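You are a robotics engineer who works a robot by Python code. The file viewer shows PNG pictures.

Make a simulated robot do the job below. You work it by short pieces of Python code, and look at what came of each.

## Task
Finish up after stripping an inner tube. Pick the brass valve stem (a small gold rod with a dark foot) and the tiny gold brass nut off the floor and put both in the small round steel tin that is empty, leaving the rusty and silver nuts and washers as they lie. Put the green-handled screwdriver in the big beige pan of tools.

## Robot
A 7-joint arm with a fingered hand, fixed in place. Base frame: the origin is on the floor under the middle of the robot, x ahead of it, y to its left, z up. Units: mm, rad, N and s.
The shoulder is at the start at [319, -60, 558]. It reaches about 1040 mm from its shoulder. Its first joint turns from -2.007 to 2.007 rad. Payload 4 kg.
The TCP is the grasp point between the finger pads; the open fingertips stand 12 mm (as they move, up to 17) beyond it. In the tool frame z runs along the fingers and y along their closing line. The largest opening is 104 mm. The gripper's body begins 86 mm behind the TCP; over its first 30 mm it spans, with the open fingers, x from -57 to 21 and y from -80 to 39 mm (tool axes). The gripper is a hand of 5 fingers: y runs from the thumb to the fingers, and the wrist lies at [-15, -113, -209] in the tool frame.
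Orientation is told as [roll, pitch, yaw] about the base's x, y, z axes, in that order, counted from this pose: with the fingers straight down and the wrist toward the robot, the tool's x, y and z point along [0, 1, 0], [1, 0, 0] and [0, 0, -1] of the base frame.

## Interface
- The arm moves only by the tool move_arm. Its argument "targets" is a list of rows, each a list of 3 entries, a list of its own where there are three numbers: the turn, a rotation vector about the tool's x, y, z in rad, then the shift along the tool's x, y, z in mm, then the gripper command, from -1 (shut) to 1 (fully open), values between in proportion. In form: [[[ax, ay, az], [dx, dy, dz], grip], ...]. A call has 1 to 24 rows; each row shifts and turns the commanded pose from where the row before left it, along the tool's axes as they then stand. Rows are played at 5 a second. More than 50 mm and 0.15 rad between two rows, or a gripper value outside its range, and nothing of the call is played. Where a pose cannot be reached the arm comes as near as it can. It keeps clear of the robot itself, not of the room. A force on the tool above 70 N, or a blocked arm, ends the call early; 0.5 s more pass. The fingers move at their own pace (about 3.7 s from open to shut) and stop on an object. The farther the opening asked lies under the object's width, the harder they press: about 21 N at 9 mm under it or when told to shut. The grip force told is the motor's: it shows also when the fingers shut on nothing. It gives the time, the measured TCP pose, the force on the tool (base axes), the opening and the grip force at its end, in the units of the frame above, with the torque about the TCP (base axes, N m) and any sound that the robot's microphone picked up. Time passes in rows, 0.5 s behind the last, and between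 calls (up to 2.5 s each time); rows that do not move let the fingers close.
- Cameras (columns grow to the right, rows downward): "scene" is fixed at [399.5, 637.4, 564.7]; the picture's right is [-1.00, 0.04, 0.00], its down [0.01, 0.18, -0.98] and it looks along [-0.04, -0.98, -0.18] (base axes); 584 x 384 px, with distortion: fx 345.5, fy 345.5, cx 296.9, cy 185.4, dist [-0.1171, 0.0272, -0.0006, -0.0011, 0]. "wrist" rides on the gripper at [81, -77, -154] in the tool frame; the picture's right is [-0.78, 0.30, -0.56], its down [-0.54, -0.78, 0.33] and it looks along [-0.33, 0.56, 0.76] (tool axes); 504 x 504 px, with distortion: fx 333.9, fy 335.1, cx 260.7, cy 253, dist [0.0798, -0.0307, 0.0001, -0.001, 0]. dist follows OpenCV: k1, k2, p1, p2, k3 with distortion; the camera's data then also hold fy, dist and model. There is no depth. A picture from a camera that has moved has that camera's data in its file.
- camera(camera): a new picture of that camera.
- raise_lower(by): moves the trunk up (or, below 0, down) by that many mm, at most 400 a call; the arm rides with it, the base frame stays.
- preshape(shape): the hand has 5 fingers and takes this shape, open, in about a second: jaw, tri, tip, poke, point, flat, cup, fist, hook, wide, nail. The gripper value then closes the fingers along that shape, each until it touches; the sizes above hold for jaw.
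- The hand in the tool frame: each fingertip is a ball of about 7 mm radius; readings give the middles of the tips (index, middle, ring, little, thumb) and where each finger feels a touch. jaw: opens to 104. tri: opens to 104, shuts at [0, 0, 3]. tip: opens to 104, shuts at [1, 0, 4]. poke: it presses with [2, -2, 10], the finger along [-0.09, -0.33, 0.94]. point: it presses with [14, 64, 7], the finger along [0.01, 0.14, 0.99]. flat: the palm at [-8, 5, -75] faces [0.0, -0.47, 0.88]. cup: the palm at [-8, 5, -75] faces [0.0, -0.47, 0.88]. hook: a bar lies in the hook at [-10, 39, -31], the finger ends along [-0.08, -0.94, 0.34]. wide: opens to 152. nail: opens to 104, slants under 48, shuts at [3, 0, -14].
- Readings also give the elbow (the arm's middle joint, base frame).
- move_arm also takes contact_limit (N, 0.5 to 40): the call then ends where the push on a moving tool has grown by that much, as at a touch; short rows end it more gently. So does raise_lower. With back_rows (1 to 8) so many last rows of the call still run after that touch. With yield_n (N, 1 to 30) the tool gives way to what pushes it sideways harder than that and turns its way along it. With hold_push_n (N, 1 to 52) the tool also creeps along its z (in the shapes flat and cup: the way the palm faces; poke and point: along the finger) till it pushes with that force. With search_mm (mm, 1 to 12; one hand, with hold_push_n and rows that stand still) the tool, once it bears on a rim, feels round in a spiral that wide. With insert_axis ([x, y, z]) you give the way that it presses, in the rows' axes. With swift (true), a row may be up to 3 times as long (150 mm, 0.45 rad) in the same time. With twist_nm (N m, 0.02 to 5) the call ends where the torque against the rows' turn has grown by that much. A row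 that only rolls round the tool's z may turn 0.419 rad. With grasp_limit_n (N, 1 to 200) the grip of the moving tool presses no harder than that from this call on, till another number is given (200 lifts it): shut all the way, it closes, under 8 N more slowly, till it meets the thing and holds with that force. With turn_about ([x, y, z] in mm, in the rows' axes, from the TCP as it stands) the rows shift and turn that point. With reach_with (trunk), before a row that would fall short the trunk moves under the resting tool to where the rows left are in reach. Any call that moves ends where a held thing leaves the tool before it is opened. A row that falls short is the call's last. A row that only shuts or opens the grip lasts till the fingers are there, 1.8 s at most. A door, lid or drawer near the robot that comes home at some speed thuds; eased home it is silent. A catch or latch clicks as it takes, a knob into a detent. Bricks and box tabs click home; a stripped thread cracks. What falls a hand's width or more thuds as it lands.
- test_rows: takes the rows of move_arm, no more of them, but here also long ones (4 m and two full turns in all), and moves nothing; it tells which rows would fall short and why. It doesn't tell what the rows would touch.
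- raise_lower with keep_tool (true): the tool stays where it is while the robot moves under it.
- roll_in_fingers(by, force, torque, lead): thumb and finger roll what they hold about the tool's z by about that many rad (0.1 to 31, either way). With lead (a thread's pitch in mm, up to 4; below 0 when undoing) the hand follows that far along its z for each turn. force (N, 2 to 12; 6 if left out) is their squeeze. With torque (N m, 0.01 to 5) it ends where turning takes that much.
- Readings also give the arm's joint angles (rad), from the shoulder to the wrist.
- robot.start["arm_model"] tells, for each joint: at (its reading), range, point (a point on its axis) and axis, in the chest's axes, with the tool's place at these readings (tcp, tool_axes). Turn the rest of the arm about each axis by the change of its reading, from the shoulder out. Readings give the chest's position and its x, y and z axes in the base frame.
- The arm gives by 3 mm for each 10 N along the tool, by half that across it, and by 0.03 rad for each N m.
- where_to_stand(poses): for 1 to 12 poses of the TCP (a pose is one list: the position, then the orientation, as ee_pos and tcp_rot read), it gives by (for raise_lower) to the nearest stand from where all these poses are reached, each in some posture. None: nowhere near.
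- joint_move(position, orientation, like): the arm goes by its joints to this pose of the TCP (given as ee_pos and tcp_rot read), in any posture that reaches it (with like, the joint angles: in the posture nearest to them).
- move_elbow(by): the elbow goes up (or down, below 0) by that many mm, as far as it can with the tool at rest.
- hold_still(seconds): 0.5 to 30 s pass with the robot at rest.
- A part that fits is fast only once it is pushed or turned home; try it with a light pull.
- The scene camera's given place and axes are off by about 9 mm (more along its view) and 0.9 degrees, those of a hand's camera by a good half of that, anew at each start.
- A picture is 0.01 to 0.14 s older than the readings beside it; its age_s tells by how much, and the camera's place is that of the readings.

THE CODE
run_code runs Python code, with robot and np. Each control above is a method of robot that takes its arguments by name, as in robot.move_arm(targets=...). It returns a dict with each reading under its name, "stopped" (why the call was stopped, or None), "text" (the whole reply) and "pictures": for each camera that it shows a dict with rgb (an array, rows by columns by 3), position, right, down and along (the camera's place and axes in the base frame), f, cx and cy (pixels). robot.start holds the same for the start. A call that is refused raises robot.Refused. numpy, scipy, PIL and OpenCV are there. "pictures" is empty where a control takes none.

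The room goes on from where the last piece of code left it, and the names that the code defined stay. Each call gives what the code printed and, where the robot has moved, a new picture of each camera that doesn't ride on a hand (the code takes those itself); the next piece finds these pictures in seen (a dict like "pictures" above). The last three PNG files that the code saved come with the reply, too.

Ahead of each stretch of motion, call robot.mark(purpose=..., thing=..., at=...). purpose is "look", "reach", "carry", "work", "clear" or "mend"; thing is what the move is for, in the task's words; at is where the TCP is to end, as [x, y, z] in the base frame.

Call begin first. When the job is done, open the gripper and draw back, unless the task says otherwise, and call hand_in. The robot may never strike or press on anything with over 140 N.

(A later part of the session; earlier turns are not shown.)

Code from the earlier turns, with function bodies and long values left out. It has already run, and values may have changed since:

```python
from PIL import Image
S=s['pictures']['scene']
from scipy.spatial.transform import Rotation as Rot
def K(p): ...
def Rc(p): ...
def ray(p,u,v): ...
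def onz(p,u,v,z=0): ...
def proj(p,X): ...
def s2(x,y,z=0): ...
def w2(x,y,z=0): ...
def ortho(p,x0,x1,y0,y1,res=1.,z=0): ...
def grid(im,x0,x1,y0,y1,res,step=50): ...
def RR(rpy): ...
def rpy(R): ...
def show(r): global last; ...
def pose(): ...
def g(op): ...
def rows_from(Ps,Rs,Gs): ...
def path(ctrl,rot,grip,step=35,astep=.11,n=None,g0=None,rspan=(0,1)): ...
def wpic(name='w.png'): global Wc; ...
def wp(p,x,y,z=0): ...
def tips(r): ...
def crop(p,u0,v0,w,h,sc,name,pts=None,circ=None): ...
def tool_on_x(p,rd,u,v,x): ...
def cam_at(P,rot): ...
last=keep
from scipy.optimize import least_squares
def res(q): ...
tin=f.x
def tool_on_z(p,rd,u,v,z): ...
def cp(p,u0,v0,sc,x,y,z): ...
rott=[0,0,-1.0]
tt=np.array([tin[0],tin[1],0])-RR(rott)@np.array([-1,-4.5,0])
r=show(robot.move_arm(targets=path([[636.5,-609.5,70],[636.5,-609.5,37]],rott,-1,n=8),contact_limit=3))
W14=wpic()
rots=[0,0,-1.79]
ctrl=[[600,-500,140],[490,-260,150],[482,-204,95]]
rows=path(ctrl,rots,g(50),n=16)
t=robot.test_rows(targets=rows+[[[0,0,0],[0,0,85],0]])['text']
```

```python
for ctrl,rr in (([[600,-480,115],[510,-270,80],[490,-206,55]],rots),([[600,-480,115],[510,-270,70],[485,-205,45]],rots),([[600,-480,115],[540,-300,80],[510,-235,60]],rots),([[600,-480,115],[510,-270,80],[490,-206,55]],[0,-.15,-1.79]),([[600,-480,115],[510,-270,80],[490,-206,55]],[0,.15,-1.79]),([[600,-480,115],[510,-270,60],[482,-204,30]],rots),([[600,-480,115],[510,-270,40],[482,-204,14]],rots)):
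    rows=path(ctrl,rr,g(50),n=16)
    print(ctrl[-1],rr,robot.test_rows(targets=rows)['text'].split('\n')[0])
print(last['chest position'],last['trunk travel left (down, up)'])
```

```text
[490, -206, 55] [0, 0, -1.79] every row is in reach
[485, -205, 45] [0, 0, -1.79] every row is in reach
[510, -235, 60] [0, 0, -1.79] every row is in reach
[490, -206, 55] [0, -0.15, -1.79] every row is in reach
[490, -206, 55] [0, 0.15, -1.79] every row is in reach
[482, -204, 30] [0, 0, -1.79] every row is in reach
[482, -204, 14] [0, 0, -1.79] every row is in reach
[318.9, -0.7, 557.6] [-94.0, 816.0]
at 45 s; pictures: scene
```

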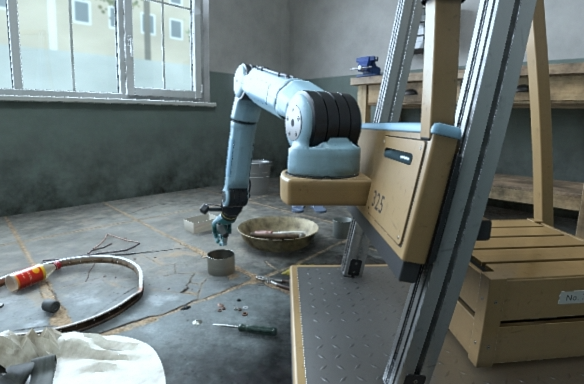

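```python
ctrl=[[600,-480,125],[510,-270,80],[489,-206,56]]
t=robot.test_rows(targets=path(ctrl,rots,g(52),n=16))['text']; print(t)
if t.startswith('every'):
    robot.mark(purpose='reach',thing='green-handled screwdriver',at=[482,-204,14])
    show(robot.preshape(shape='tri'))
    show(robot.move_arm(targets=path(ctrl,rots,g(52),n=16),grasp_limit_n=15)); W15=wpic()
    a=(380,640,-340,-120,.25)
    Image.fromarray(grid(ortho(W15,*a,12),*a,20)).save('o.png')
    Sc=robot.camera(camera='scene')['pictures']['scene']
    crop(Sc,200,260,100,90,10,'c0.png'); print(tips(last))
```

```text
every row is in reach
fingertips at the last pose, as now bent (base frame): [[488.0, -222.0, 73.0], [480.0, -201.0, 107.0], [465.0, -194.0, 115.0], [454.0, -191.0, 121.0], [494.0, -191.0, 74.0]]
{'stopped': None, 'time_s': 45.8, 'ee_pos': [634.9, -605.7, 102.7], 'tcp_rot': [-0.002, 0.002, -0.999], 'contact_force': [0.4, 0.9, 0.4], 'opening': 95.2, 'grasp_force': 0.0, 'fingertips': [[7.2, 55.6, 3.4], [-9.5, 56.1, 3.9], [-24.5, -7.1, -55.6], [-37.3, -8.1, -62.0], [0.7, -58.2, 2.3]], 'joint angles': [1.15, 1.196, 0.082, 1.765, -0.023, -0.459, -0.122]}
moment: [0.0, 0.02, 0.0] | elbow: [488.1, -432.4, 676.0]
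{'stopped': None, 'time_s': 49.6, 'ee_pos': [488.5, -206.7, 59.1], 'tcp_rot': [-0.001, 0.002, -1.789], 'contact_force': [0.4, -0.4, 0.1], 'opening': 51.9, 'grasp_force': 0.1, 'fingertips': [[8.6, 32.9, 4.0], [-9.6, 32.7, 4.5], [-24.5, -7.1, -55.6], [-37.3, -8.1, -62.0], [-0.4, -33.2, 3.0]], 'joint angles': [0.827, 1.602, 0.37, 2.473, 0.841, -1.515, 0.56]}
moment: [-0.02, 0.0, 0.01] | elbow: [615.6, -358.3, 507.3] | joints allow a turn about the tool's z of: [2.793, -2.967]
[[ 489.8 -240.7   55. ]
 [ 472.  -236.5   54.5]
 [ 466.1 -194.6  114.7]
 [ 453.9 -190.9  121.2]
 [ 495.3 -174.2   56.2]]
at 50 s; pictures: scene, w.png, o.png, c0.png
```

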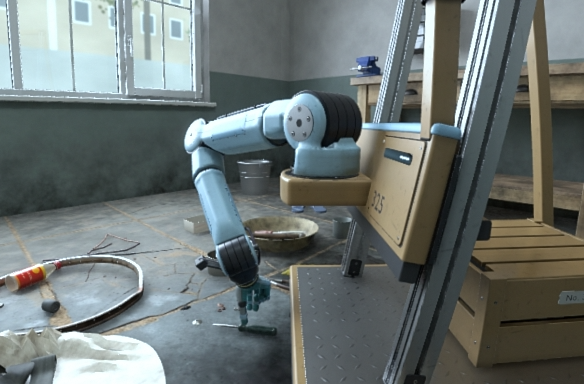

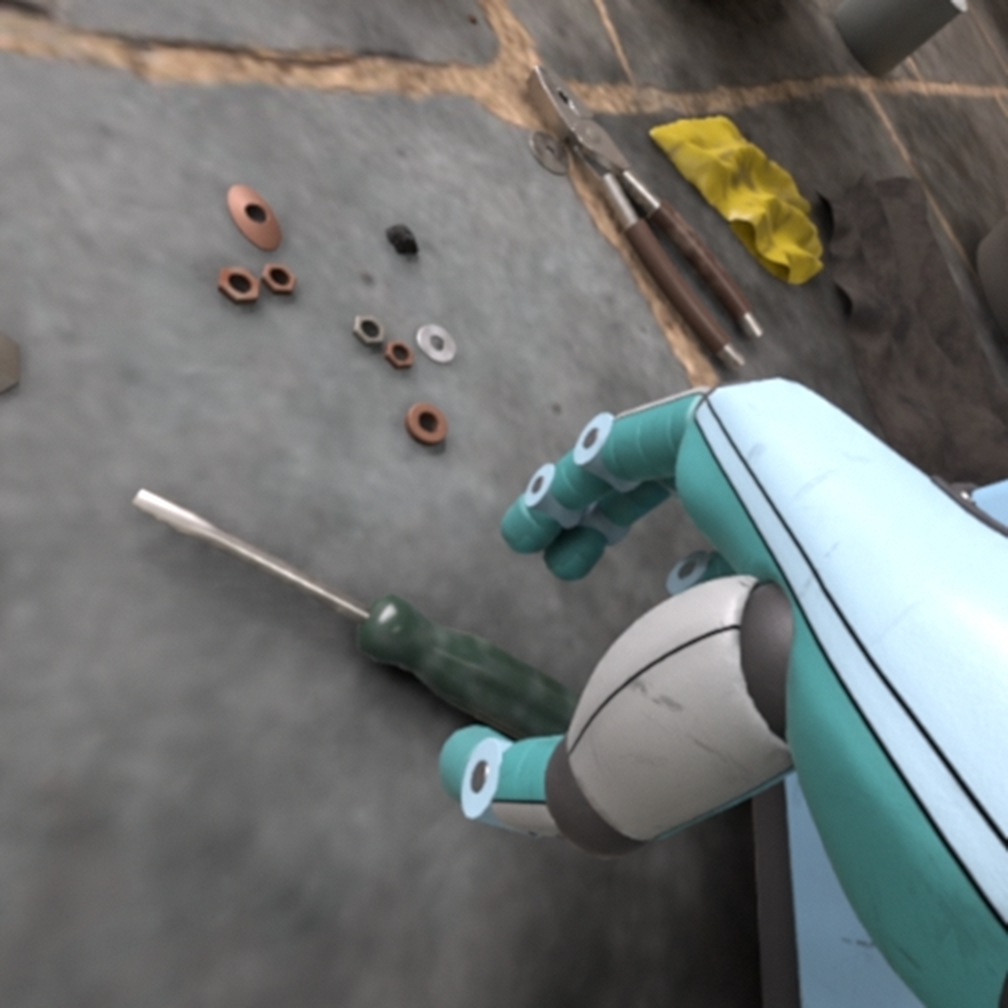

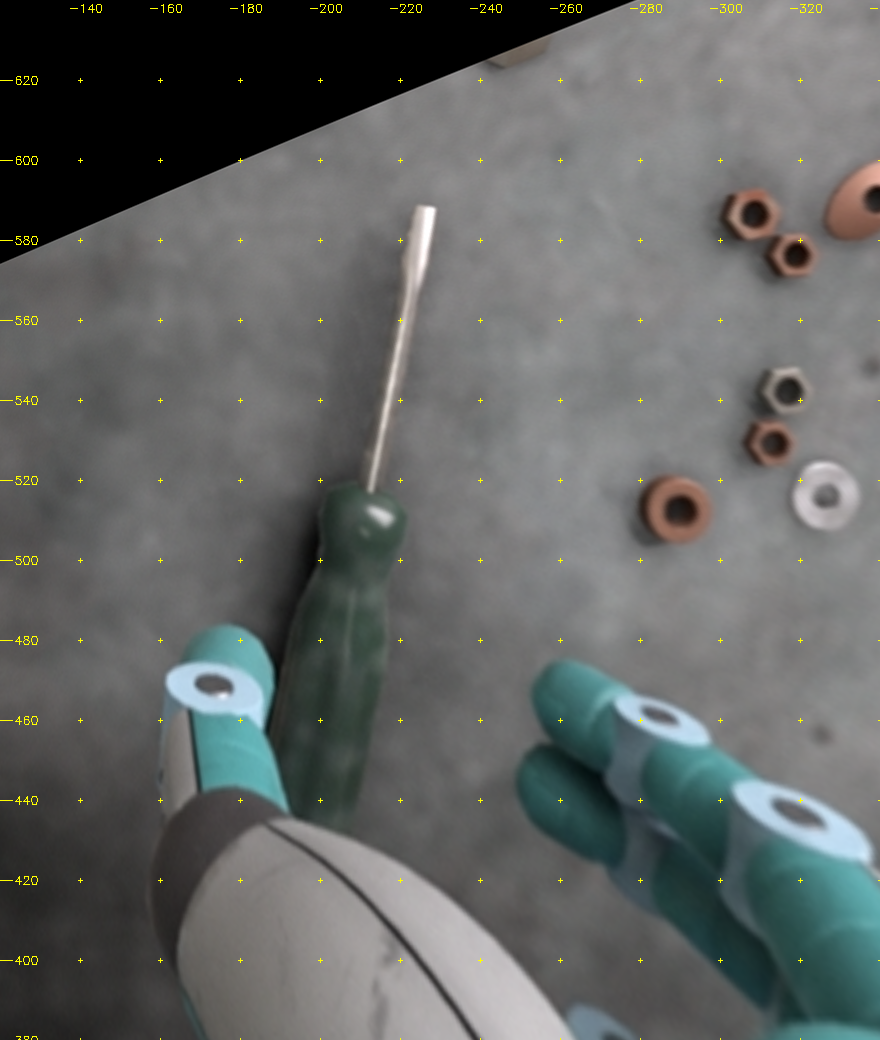

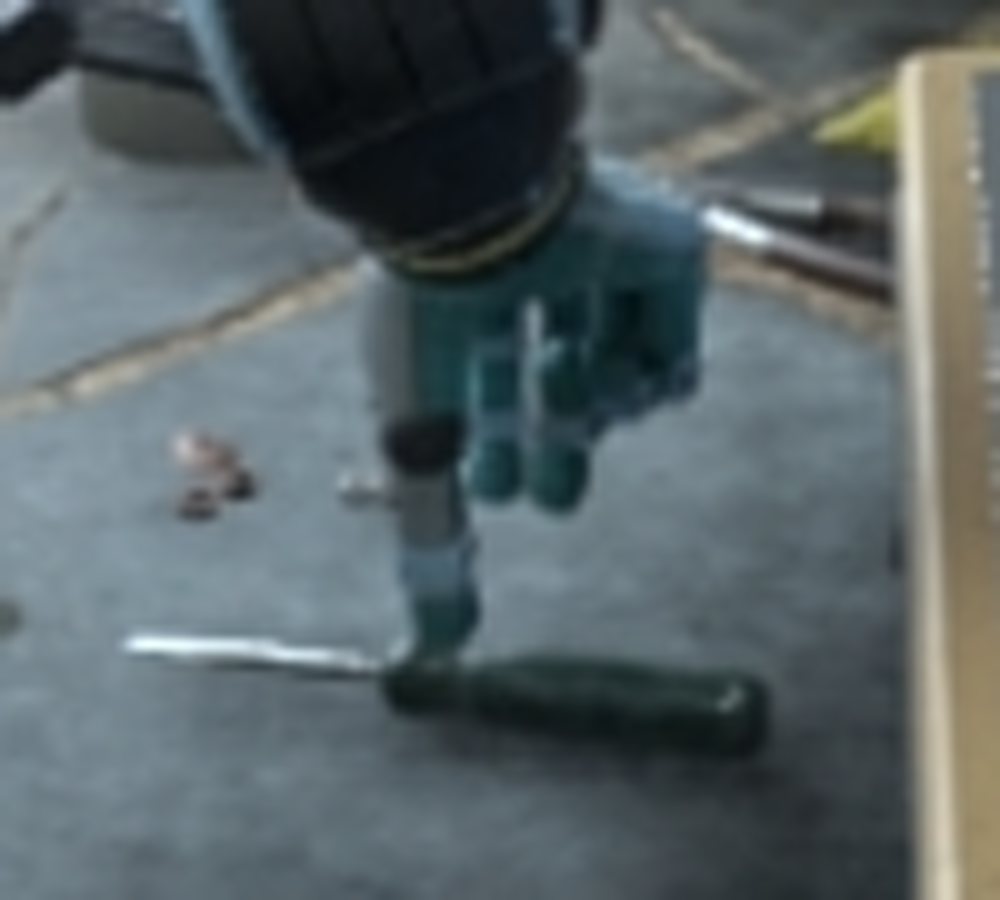

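```python
rots=[0,0,-1.76]
robot.mark(purpose='reach',thing='green-handled screwdriver',at=[476,-205,14])
r=show(robot.move_arm(targets=path([[477,-205.3,40],[476.5,-205.3,14.5]],rots,g(42),n=6),contact_limit=5))
if r['ee_pos'][2]<18:
    r=show(robot.move_arm(targets=[[[0,0,0],[0,0,0],-1]]*2,grasp_limit_n=14))
W16=wpic(); print(tips(last))
```

```text
{'stopped': None, 'time_s': 52.1, 'ee_pos': [476.5, -204.9, 13.3], 'tcp_rot': [-0.003, 0.003, -1.763], 'contact_force': [-0.6, -0.5, -0.8], 'opening': 41.6, 'grasp_force': 0.0, 'fingertips': [[8.8, 28.5, 4.1], [-9.8, 27.8, 4.3], [-25.0, -7.2, -55.3], [-36.7, -8.8, -61.3], [0.0, -28.4, 2.8]], 'joint angles': [0.815, 1.705, 0.307, 2.382, 0.766, -1.511, 0.564]}
moment: [0.01, -0.03, 0.01] | elbow: [615.2, -354.7, 464.9] | joints allow a turn about the tool's z of: [2.618, -0.698]
{'stopped': None, 'time_s': 54.1, 'ee_pos': [476.7, -204.9, 12.9], 'tcp_rot': [-0.003, 0.003, -1.763], 'contact_force': [-0.1, 1.0, -0.3], 'opening': 17.7, 'grasp_force': 14.4, 'fingertips': [[7.9, 15.4, 3.8], [-9.0, 14.8, 4.2], [-25.4, -7.1, -63.0], [-35.7, -7.0, -68.4], [-0.6, -17.2, 2.9]], 'joint angles': [0.813, 1.705, 0.307, 2.382, 0.766, -1.511, 0.564]}
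mean force: [0.07, -0.23, 0.17] | moment: [0.0, -0.01, 0.01] | touch: [[8.2, 10.7, 3.2], [-9.4, 11.0, 1.5], -, -, [0.7, -13.1, 1.7]] | elbow: [611.5, -351.7, 463.9] | joints allow a turn about the tool's z of: [2.618, -0.698]
[[ 481.5 -221.5    9. ]
 [ 465.  -217.7    8.7]
 [ 453.3 -193.3   76. ]
 [ 443.2 -191.5   81.4]
 [ 479.4 -187.9   10.1]]
at 54 s; pictures: scene, w.png
```

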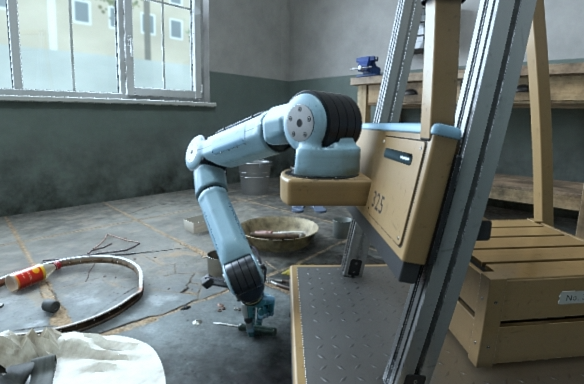

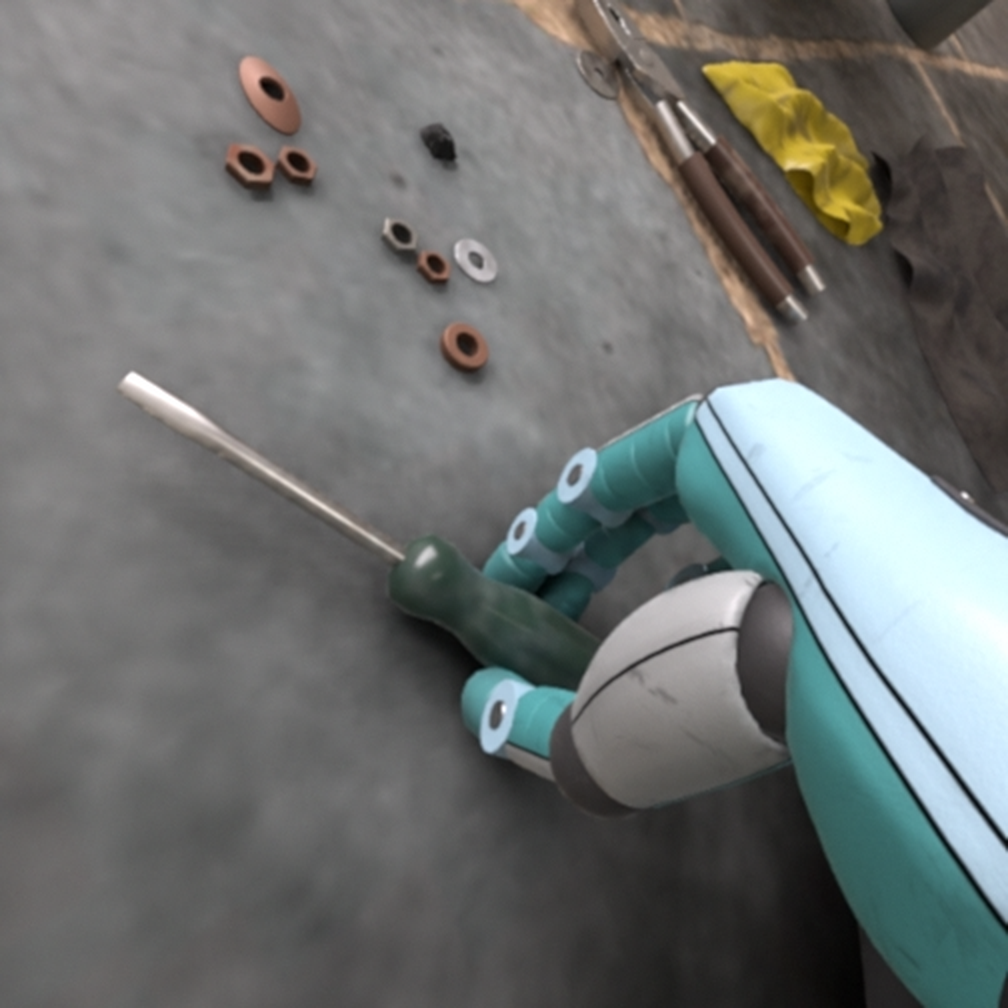

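```python
rotp=[0,-.25,-1.66]
ctrl=[[478,-207,70],[480,-290,90],[445,-520,170],[420,-820,140]]
rows=path(ctrl,rotp,-1,n=22,rspan=(.1,1))
t=robot.test_rows(targets=rows)['text']; print(t)
if t.startswith('every'):
    robot.mark(purpose='carry',thing='green-handled screwdriver',at=[415,-860,35])
    show(robot.move_arm(targets=rows)); W17=wpic()
    a=(200,650,-1150,-700,.5)
    Image.fromarray(grid(ortho(W17,*a,15),*a,50)).save('o.png')
    Sc=robot.camera(camera='scene')['pictures']['scene']
    crop(Sc,225,180,110,90,10,'c0.png')
```

```text
every row is in reach
fingertips at the last pose, as now bent (base frame): [[428.0, -836.0, 143.0], [411.0, -834.0, 143.0], [399.0, -795.0, 202.0], [388.0, -793.0, 207.0], [423.0, -803.0, 135.0]]
{'stopped': None, 'time_s': 59.1, 'ee_pos': [421.7, -818.8, 143.4], 'tcp_rot': [0.005, -0.252, -1.661], 'contact_force': [0.2, 0.2, -0.4], 'opening': 17.0, 'grasp_force': 13.9, 'fingertips': [[7.7, 14.0, 3.9], [-9.0, 14.8, 4.2], [-26.0, -3.6, -66.1], [-36.4, -4.6, -69.5], [-0.6, -17.2, 2.9]], 'joint angles': [1.29, 1.276, -0.164, 1.461, 0.328, -0.463, 0.035]}
moment: [0.01, -0.03, 0.02] | touch: [[7.4, 9.9, 3.6], [-8.5, 9.6, 2.1], -, -, [-0.2, -12.8, 2.9]] | elbow: [429.0, -463.1, 642.9] | joints allow a turn about the tool's z of: [0.349, -0.873]
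at 59 s; pictures: scene, w.png, o.png, c0.png
```

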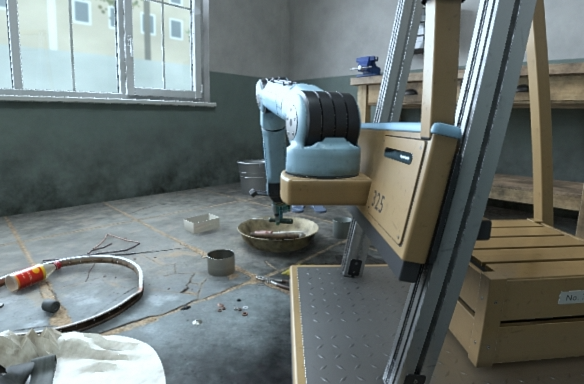

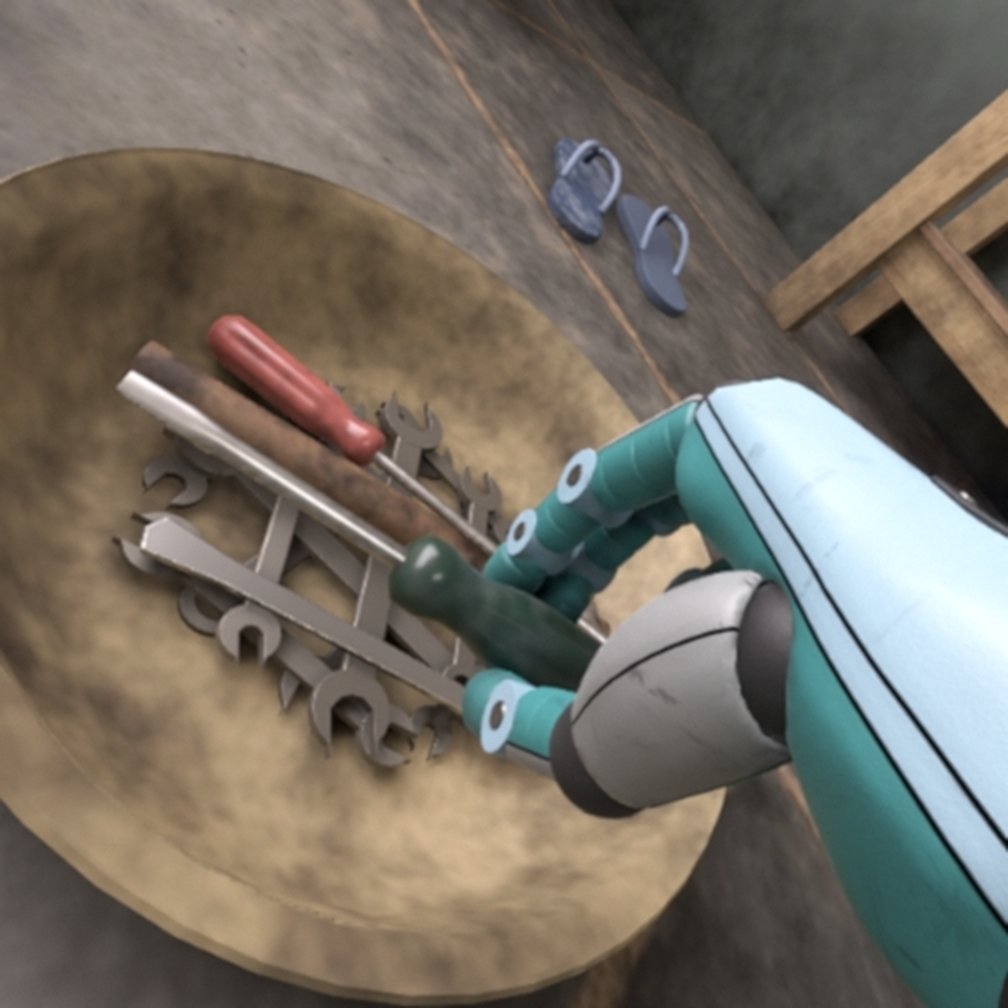

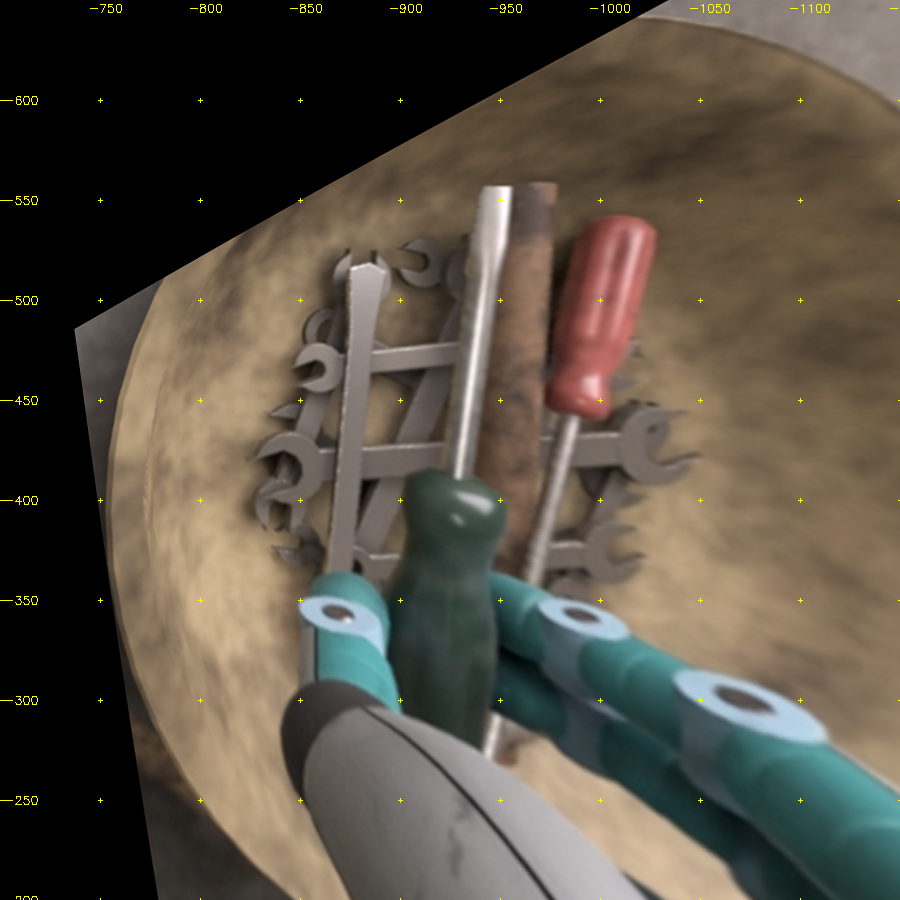

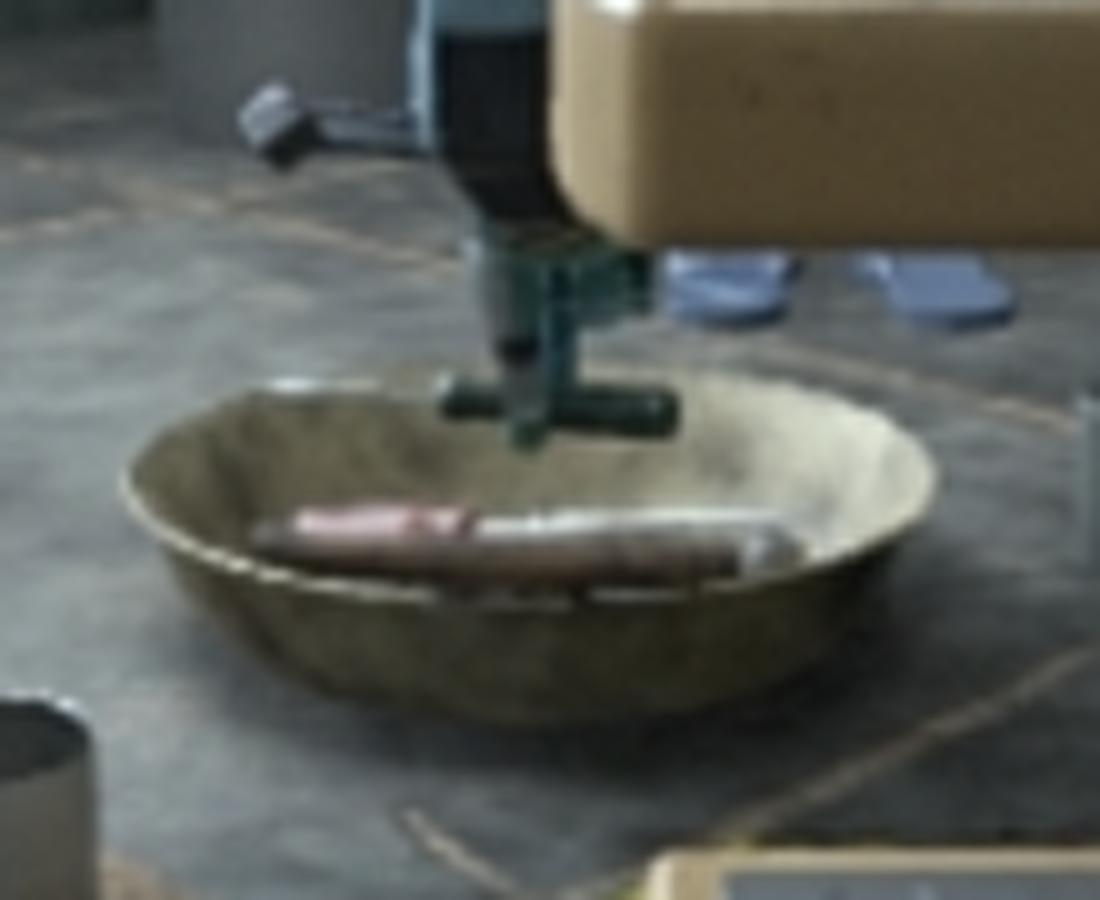

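```python
rimw=[(0,181),(60,159),(150,148),(250,158),(350,190),(450,243),(540,313),(630,412),(724,800),(700,860),(650,922),(560,980),(450,1002),(330,992),(200,945),(100,885),(0,800)]
def resp(q): return [np.hypot(*(wp(W17,u,v,q[2])[:2]-q[:2]))-q[3] for u,v in rimw]
for h in (70,80,90):
    f=least_squares(lambda q:resp(np.r_[q[:2],h,q[2]]),[420,-930,190]); print(h,f.x,np.abs(f.fun).max())
# refine scene camera on points known from the wrist camera
obj=np.array([[672.6,-98.8,4],[639.7,-255.8,4],[586,-319,3],[540,-327.9,3],[526.1,-324.2,3],[536.4,-380.1,4],[693.7,-332.2,4],[633.5,-607.3,70]])
px=[(130+(x+.5)/6-.5,200+(y+.5)/6-.5) for x,y in [(232,933),(402,733),(540,662),(635,653),(659,657),(655,600),(335,648),(543.5,324)]]
obj=np.vstack([obj,tips(last)[4]]); px.append((225+529/10-.5,180+432/10-.5)); px=np.array(px)
def Sx(q):
    d=dict(S); M=Rot.from_rotvec(q[:3]).as_matrix()@Rc(S); d.update(position=S['position']+q[3:],right=M[:,0],down=M[:,1],along=M[:,2]); return d
f=least_squares(lambda q:np.r_[(proj(Sx(q),obj)-px).ravel()/.4,q[:3]/.012,q[3:]/8],np.zeros(6)); S_=Sx(f.x); print(f.fun)
def tri(rs):
    A=sum(np.eye(3)-np.outer(d,d) for o,d in rs); b=sum((np.eye(3)-np.outer(d,d))@o for o,d in rs); X=np.linalg.solve(A,b)
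    return X,[round(float(np.linalg.norm(np.cross(X-o,d))),1) for o,d in rs]
sr=lambda x,y: ray(S_,225+x/10-.5,180+y/10-.5); wr=lambda x,y: ray(W17,x/2-.25,y/2-.25)
print('red end',tri([sr(298,522),wr(222,332)]),'red neck',tri([sr(476,522),wr(375,452)]),'rod end',tri([sr(252,540),wr(146,355)]))
for h in (70,80,90): print(h,s2(643,170,h),[onz(S_,130+x/6-.42,200+y/6-.42,h) for x,y in ((643,170),(1133,165),(890,238),(890,97))])
a=(250,600,-1080,-730,.35)
Image.fromarray(grid(ortho(W17,*a,28),*a,25)).save('o.png')
for y,z,pit in ((-895,35,-.25),(-900,30,-.3),(-905,30,-.35),(-905,30,-.45)):
    print(y,z,pit,robot.test_rows(targets=path([[400,y,110],[395,y,z]],[0,pit,-1.63],-1,n=10))['text'].split('\n')[0])
```

```text
70 [ 419.2 -941.   196.2] 0.5511192183116407
80 [ 423.7 -929.8  186.5] 0.5239437136824563
90 [ 428.3 -918.5  176.9] 0.4967682051662621
[-0.   1.7  0.9 -2.2  0.1  0.  -0.6  0.3  0.4  0.2 -0.5  0.5  0.3 -1.6
  0.1  1.1 -0.8  0.1  0.   0.8  0.5 -1.3 -1.1 -0.7]
red end (array([ 536.1, -981.9,   38.1]), [1.3, 1.3]) red neck (array([ 450.7, -954.2,   46.7]), [0.9, 0.9]) rod end (array([ 553.5, -941.1,   42.1]), [2.0, 2.0])
70 [ 626. -961.   70.] [array([ 616. , -939.8,   70. ]), array([ 228.5, -954.4,   70. ]), array([ 418.5, -779.2,   70. ]), array([  426.3, -1159.4,    70. ])]
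80 [ 621.4 -928.7   80. ] [array([ 611.4, -907.7,   80. ]), array([ 231.8, -922. ,   80. ]), array([ 417.9, -750.4,   80. ]), array([  425.6, -1122.8,    80. ])]
90 [ 616.8 -896.4   90. ] [array([ 606.7, -875.6,   90. ]), array([ 235.1, -889.6,   90. ]), array([ 417.3, -721.6,   90. ]), array([  424.8, -1086.3,    90. ])]
-895 35 -0.25 every row is in reach
-900 30 -0.3 every row is in reach
-905 30 -0.35 every row is in reach
-905 30 -0.45 every row is in reach
at 59 s; pictures: scene, o.png
```

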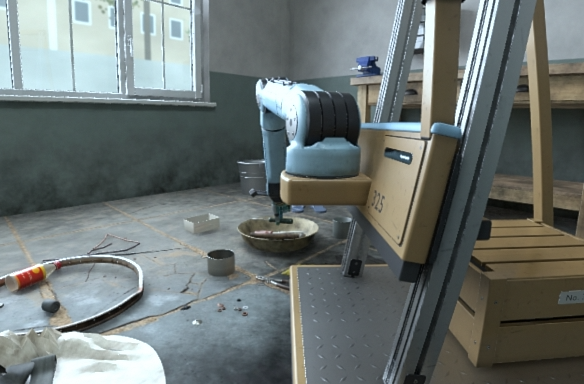

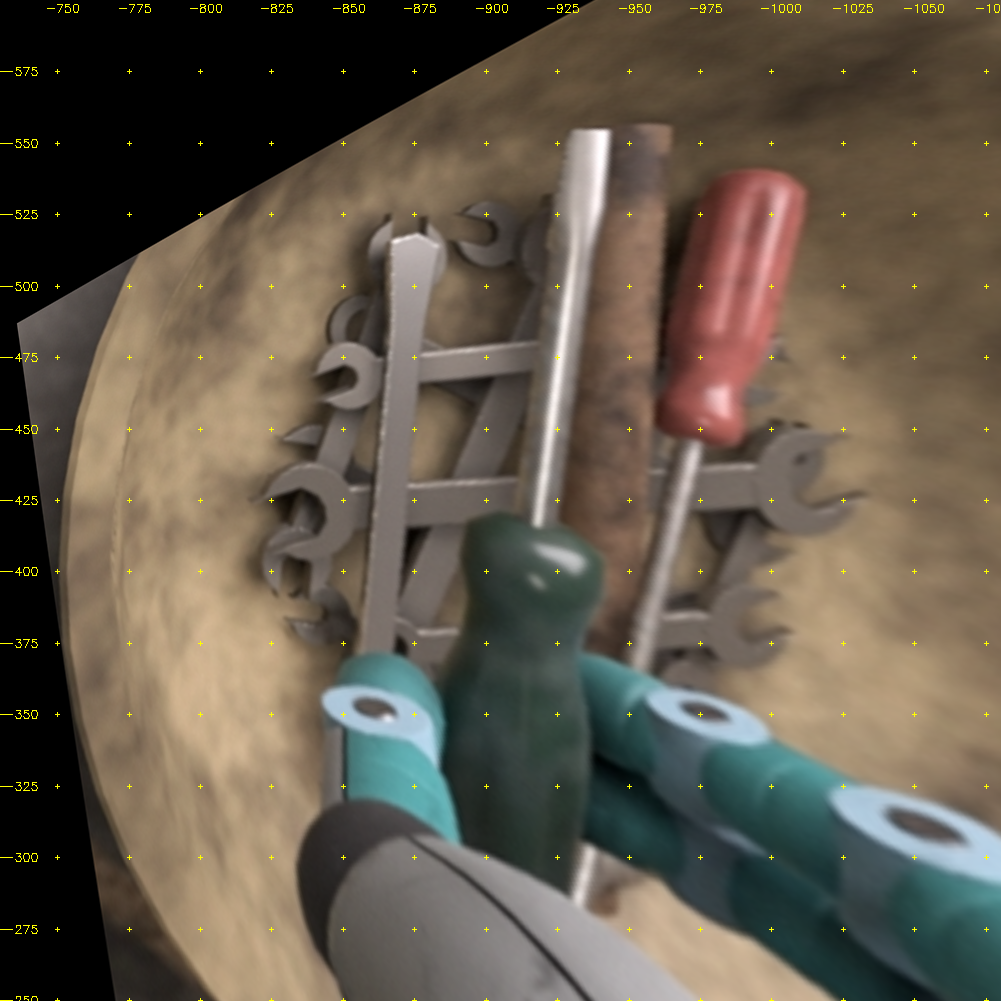

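```python
for pit in (-.12,-.17,-.22,-.26):
    rotp=[0,pit,-1.67]
    t=robot.test_rows(targets=path([[404,-887,120],[402,-887,36]],rotp,-1,n=10))['text'].split('\n')[0]; print(pit,t)
    if t.startswith('every'): break
robot.mark(purpose='carry',thing='green-handled screwdriver',at=[402,-883,44])
show(robot.move_arm(targets=path([[404,-880,125],[402,-883,66]],rotp,-1,n=8)))
W18=wpic()
a=(300,560,-1010,-780,.25)
Image.fromarray(grid(ortho(W18,*a,33),*a,20)).save('o.png')
```

```text
-0.12 every row is in reach
{'stopped': None, 'time_s': 61.1, 'ee_pos': [402.2, -885.0, 64.5], 'tcp_rot': [-0.007, -0.122, -1.664], 'contact_force': [-0.7, -0.2, 0.1], 'opening': 17.0, 'grasp_force': 14.3, 'fingertips': [[7.7, 14.0, 3.9], [-9.0, 14.8, 4.2], [-26.0, -3.6, -66.1], [-36.4, -4.6, -69.5], [-0.6, -17.2, 2.9]], 'joint angles': [1.326, 1.559, -0.274, 0.93, 0.407, -0.068, 0.021]}
moment: [-0.05, -0.02, 0.01] | touch: [[8.1, 10.4, 3.0], [-9.3, 10.7, 2.7], -, -, [0.8, -13.4, 2.9]] | elbow: [414.3, -472.1, 522.4] | joints allow a turn about the tool's z of: [0.873, -0.524]
at 61 s; pictures: scene, w.png, o.png
```

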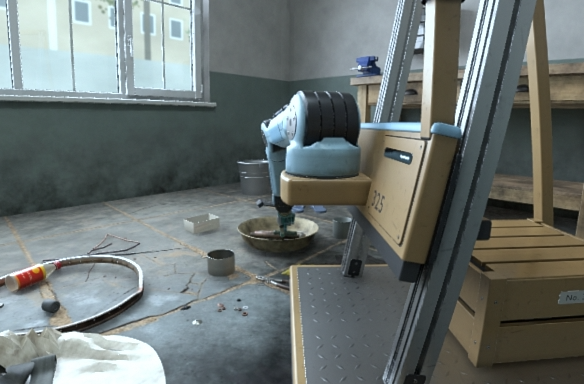

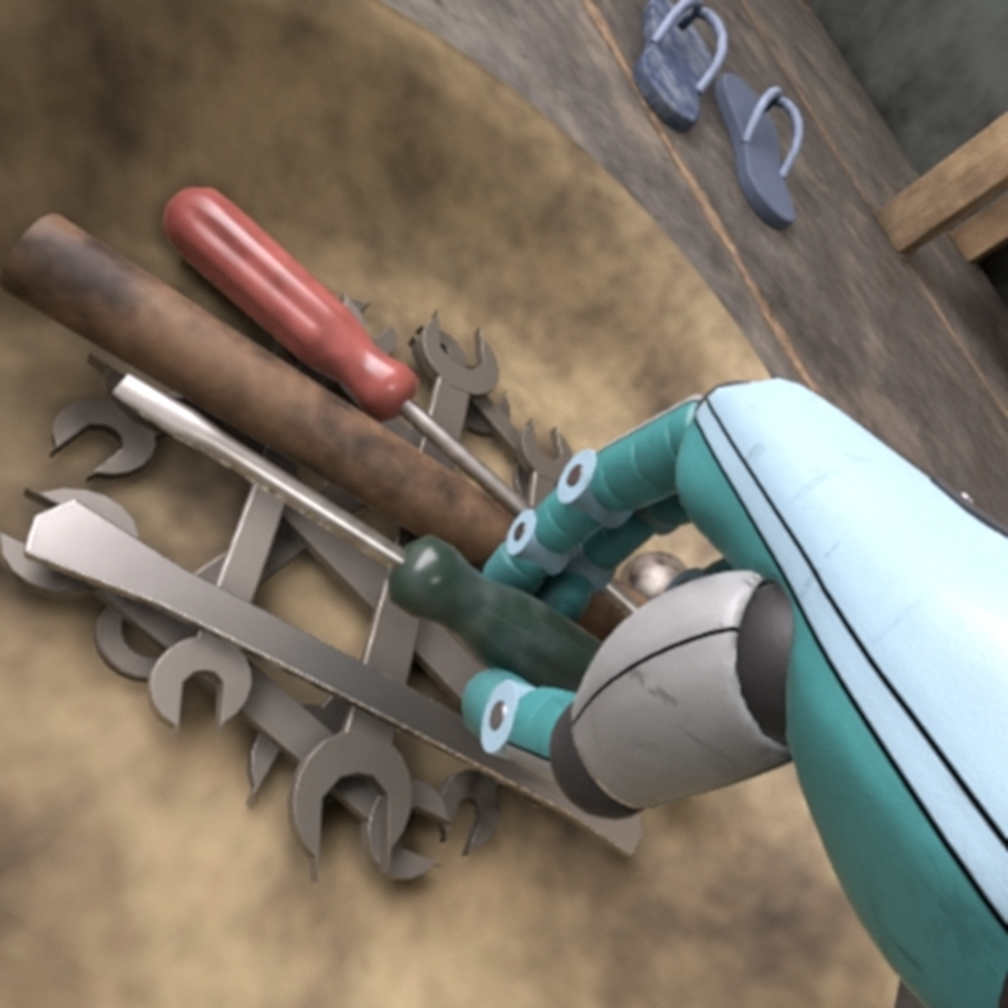

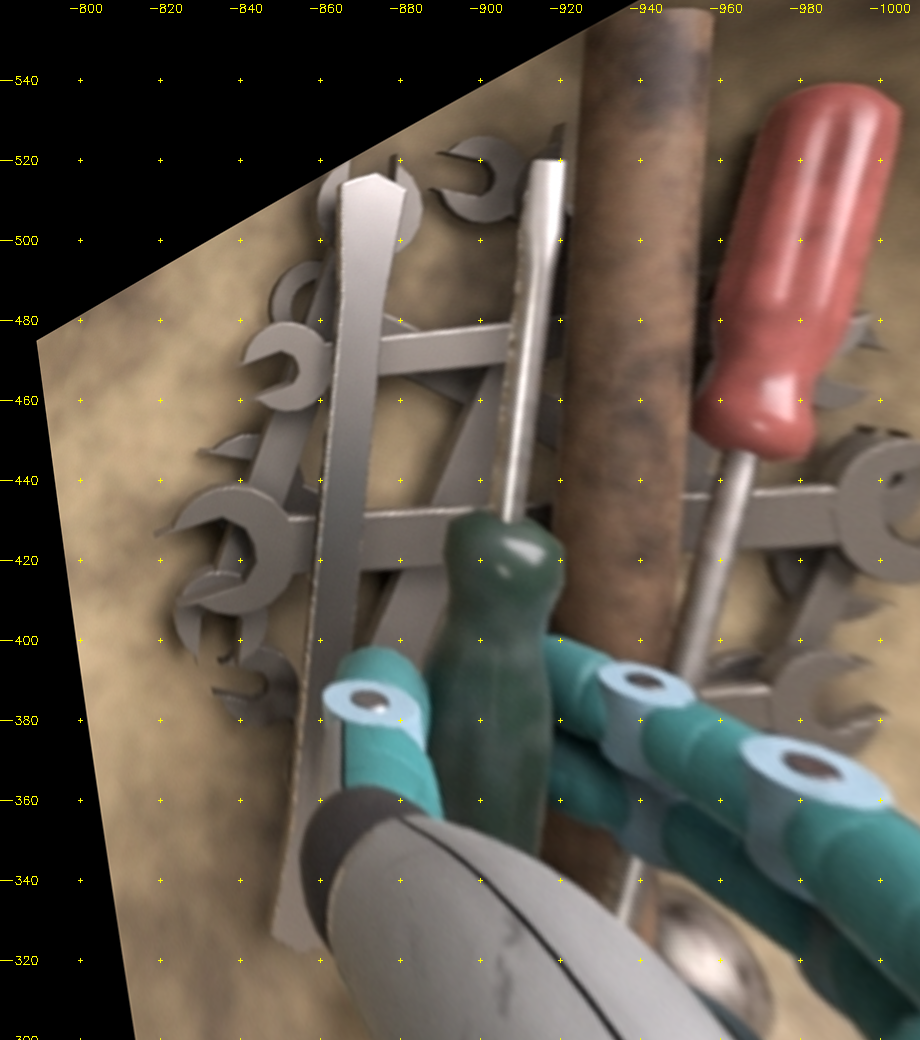

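```python
p,R=pose()
zs=[60,56,53,50.5,48,46,44,42,40,38,36,34]
Ps=[np.array([402,-884.5,z]) for z in zs]
r=show(robot.move_arm(targets=rows_from(Ps,[R]*len(Ps),[-1]*len(Ps)),contact_limit=2))
W19=wpic(); print(tips(last))
```

```text
{'stopped': "stopped in row 12: the force on the tool changed by as much as was asked; the commanded pose now lies on the row's line, as far along as the tool got", 'time_s': 64.1, 'ee_pos': [402.2, -883.7, 38.0], 'tcp_rot': [-0.005, -0.12, -1.664], 'contact_force': [1.0, 0.1, 0.4], 'opening': 17.0, 'grasp_force': 14.4, 'fingertips': [[7.7, 14.0, 3.9], [-9.0, 14.8, 4.2], [-26.0, -3.6, -66.1], [-36.4, -4.6, -69.5], [-0.6, -17.2, 2.9]], 'joint angles': [1.325, 1.63, -0.3, 0.85, 0.426, -0.054, 0.035]}
moment: [0.02, -0.02, 0.04] | touch: [[7.9, 10.1, 3.6], [-9.1, 9.7, 1.3], -, -, [0.2, -13.7, 3.4]] | elbow: [411.3, -470.2, 491.8] | joints allow a turn about the tool's z of: [0.698, -0.524] | stopped in row 12: the force on the tool changed by as much as was asked; the commanded pose now lies on the row's line, as far along as the tool got
[[ 408.5 -898.7   35.8]
 [ 391.8 -898.    35.6]
 [ 377.7 -869.9  103.3]
 [ 367.5 -867.5  106.6]
 [ 403.1 -867.    33.1]]
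at 64 s; pictures: scene, w.png
```

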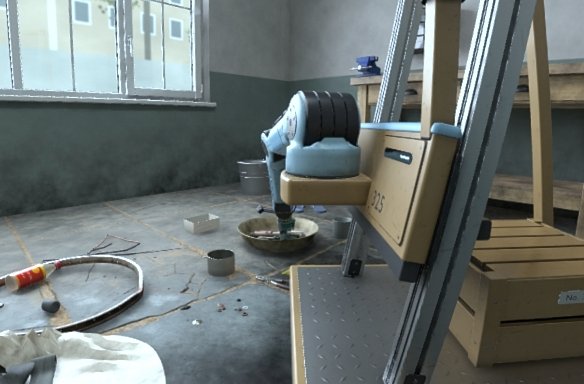

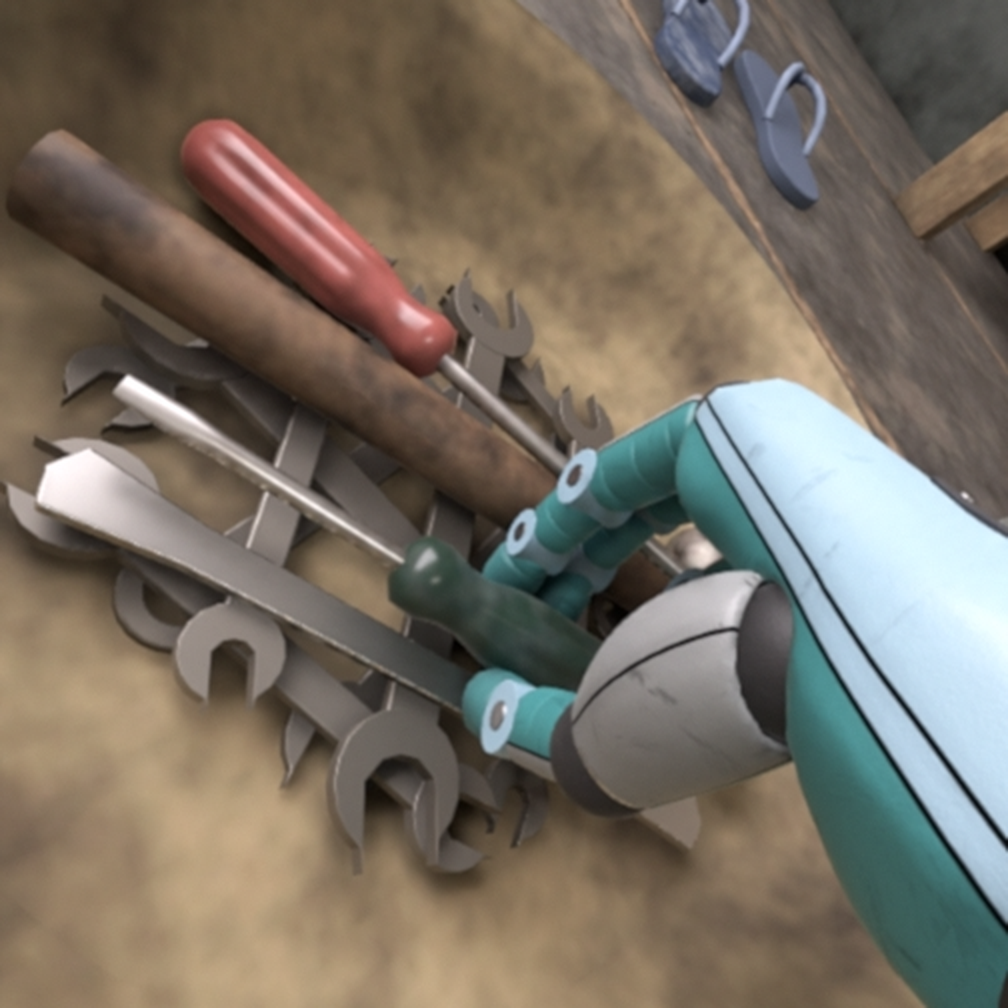

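```python
robot.mark(purpose='clear',thing='green-handled screwdriver',at=[425,-800,190])
p,R=pose()
pre=[[[0,0,0],[0,0,0],g(30)]]*2
rows=path([[402,-884,110],[405,-875,150],[425,-800,190]],[0,-.12,-1.66],g(30),n=11)
for i,rw in enumerate(rows):
    if i>=3: rw[2]=g(min(104,30+(i-2)*12))
t=robot.test_rows(targets=pre+rows)['text']; print(t)
if t.startswith('every'):
    show(robot.move_arm(targets=pre+rows))
W20=wpic()
Sc=robot.camera(camera='scene')['pictures']['scene']
Image.fromarray(np.vstack([S['rgb'][205:375,130:370],Sc['rgb'][205:375,130:370]])).resize((960,1360),Image.BICUBIC).save('s2.png')
```

```text
every row is in reach
fingertips at the last pose, as now bent (base frame): [[431.0, -815.0, 188.0], [414.0, -814.0, 189.0], [400.0, -785.0, 256.0], [389.0, -783.0, 259.0], [426.0, -782.0, 186.0]]
{'stopped': None, 'time_s': 68.2, 'ee_pos': [425.0, -800.6, 190.7], 'tcp_rot': [0.005, -0.124, -1.664], 'contact_force': [-0.1, -0.5, 0.0], 'opening': 93.9, 'grasp_force': 0.0, 'fingertips': [[9.4, 54.8, 4.1], [-7.8, 55.4, 3.8], [-24.8, -7.1, -56.2], [-36.4, -7.3, -61.6], [0.4, -56.1, 2.4]], 'joint angles': [1.279, 1.143, -0.182, 1.534, 0.333, -0.274, 0.019]}
moment: [-0.02, 0.02, 0.01] | elbow: [427.2, -449.2, 700.3] | joints allow a turn about the tool's z of: [1.92, -0.698]
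at 69 s; pictures: scene, w.png, s2.png
```

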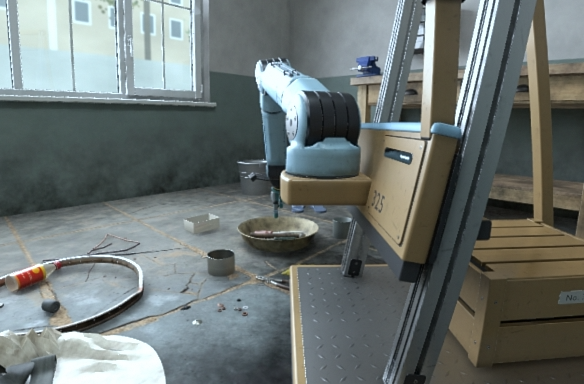

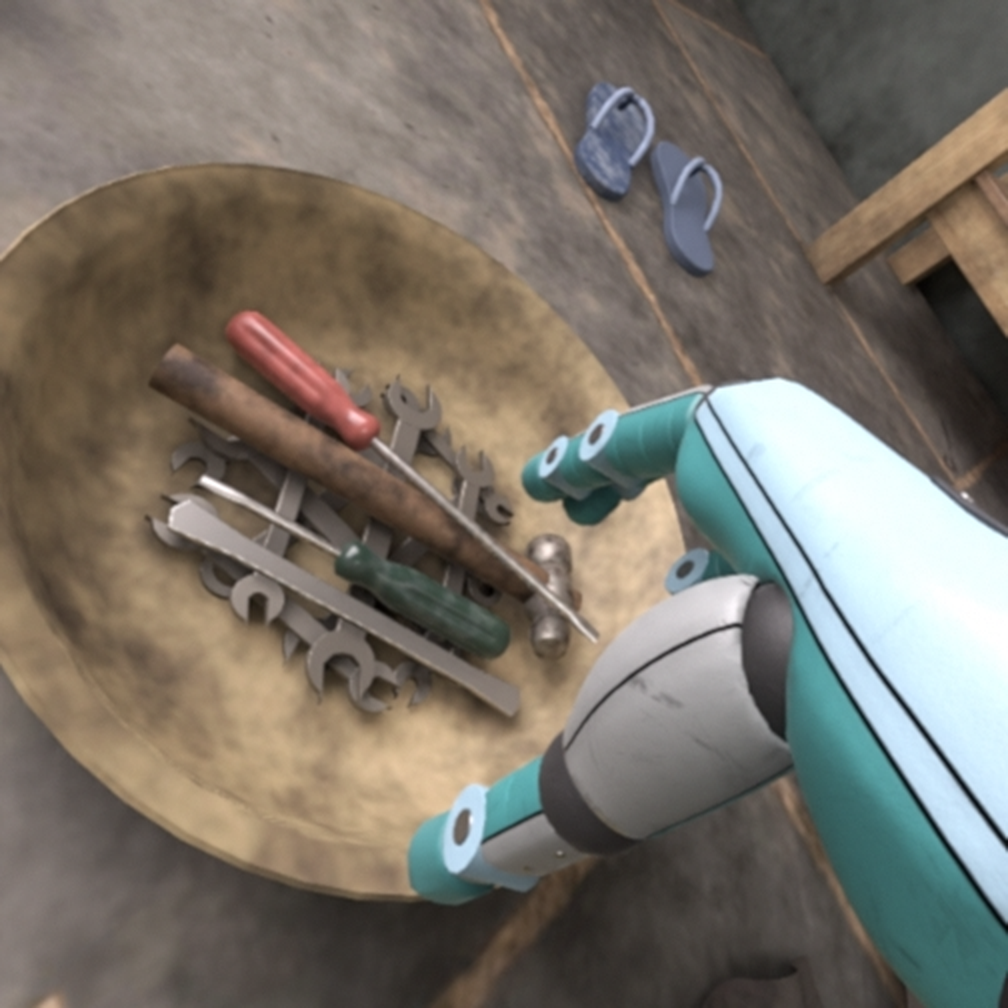

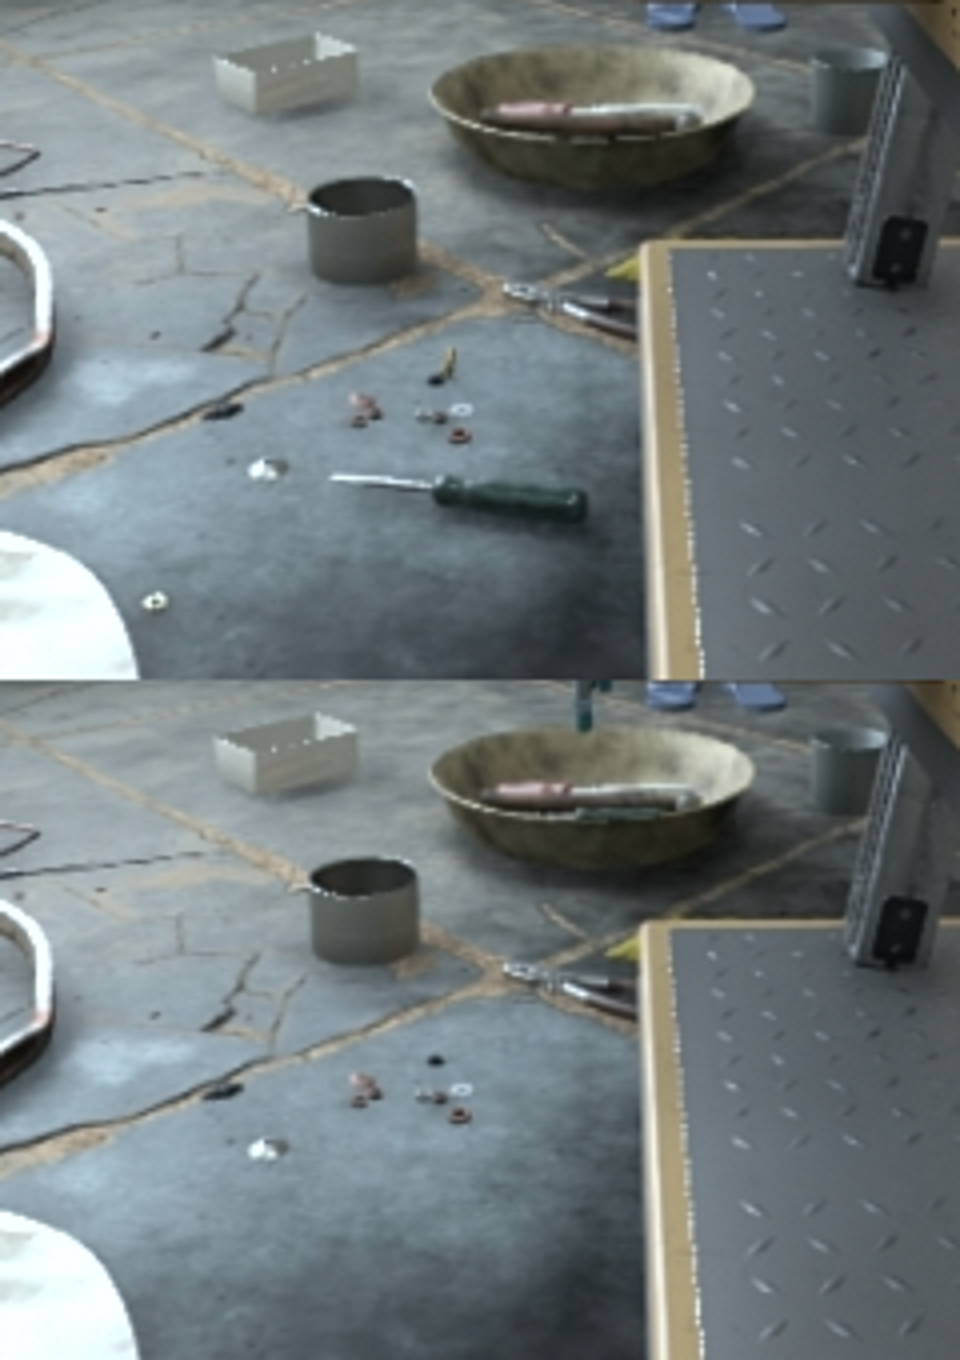

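Request:
hand_in()

```text
Handed in.
```

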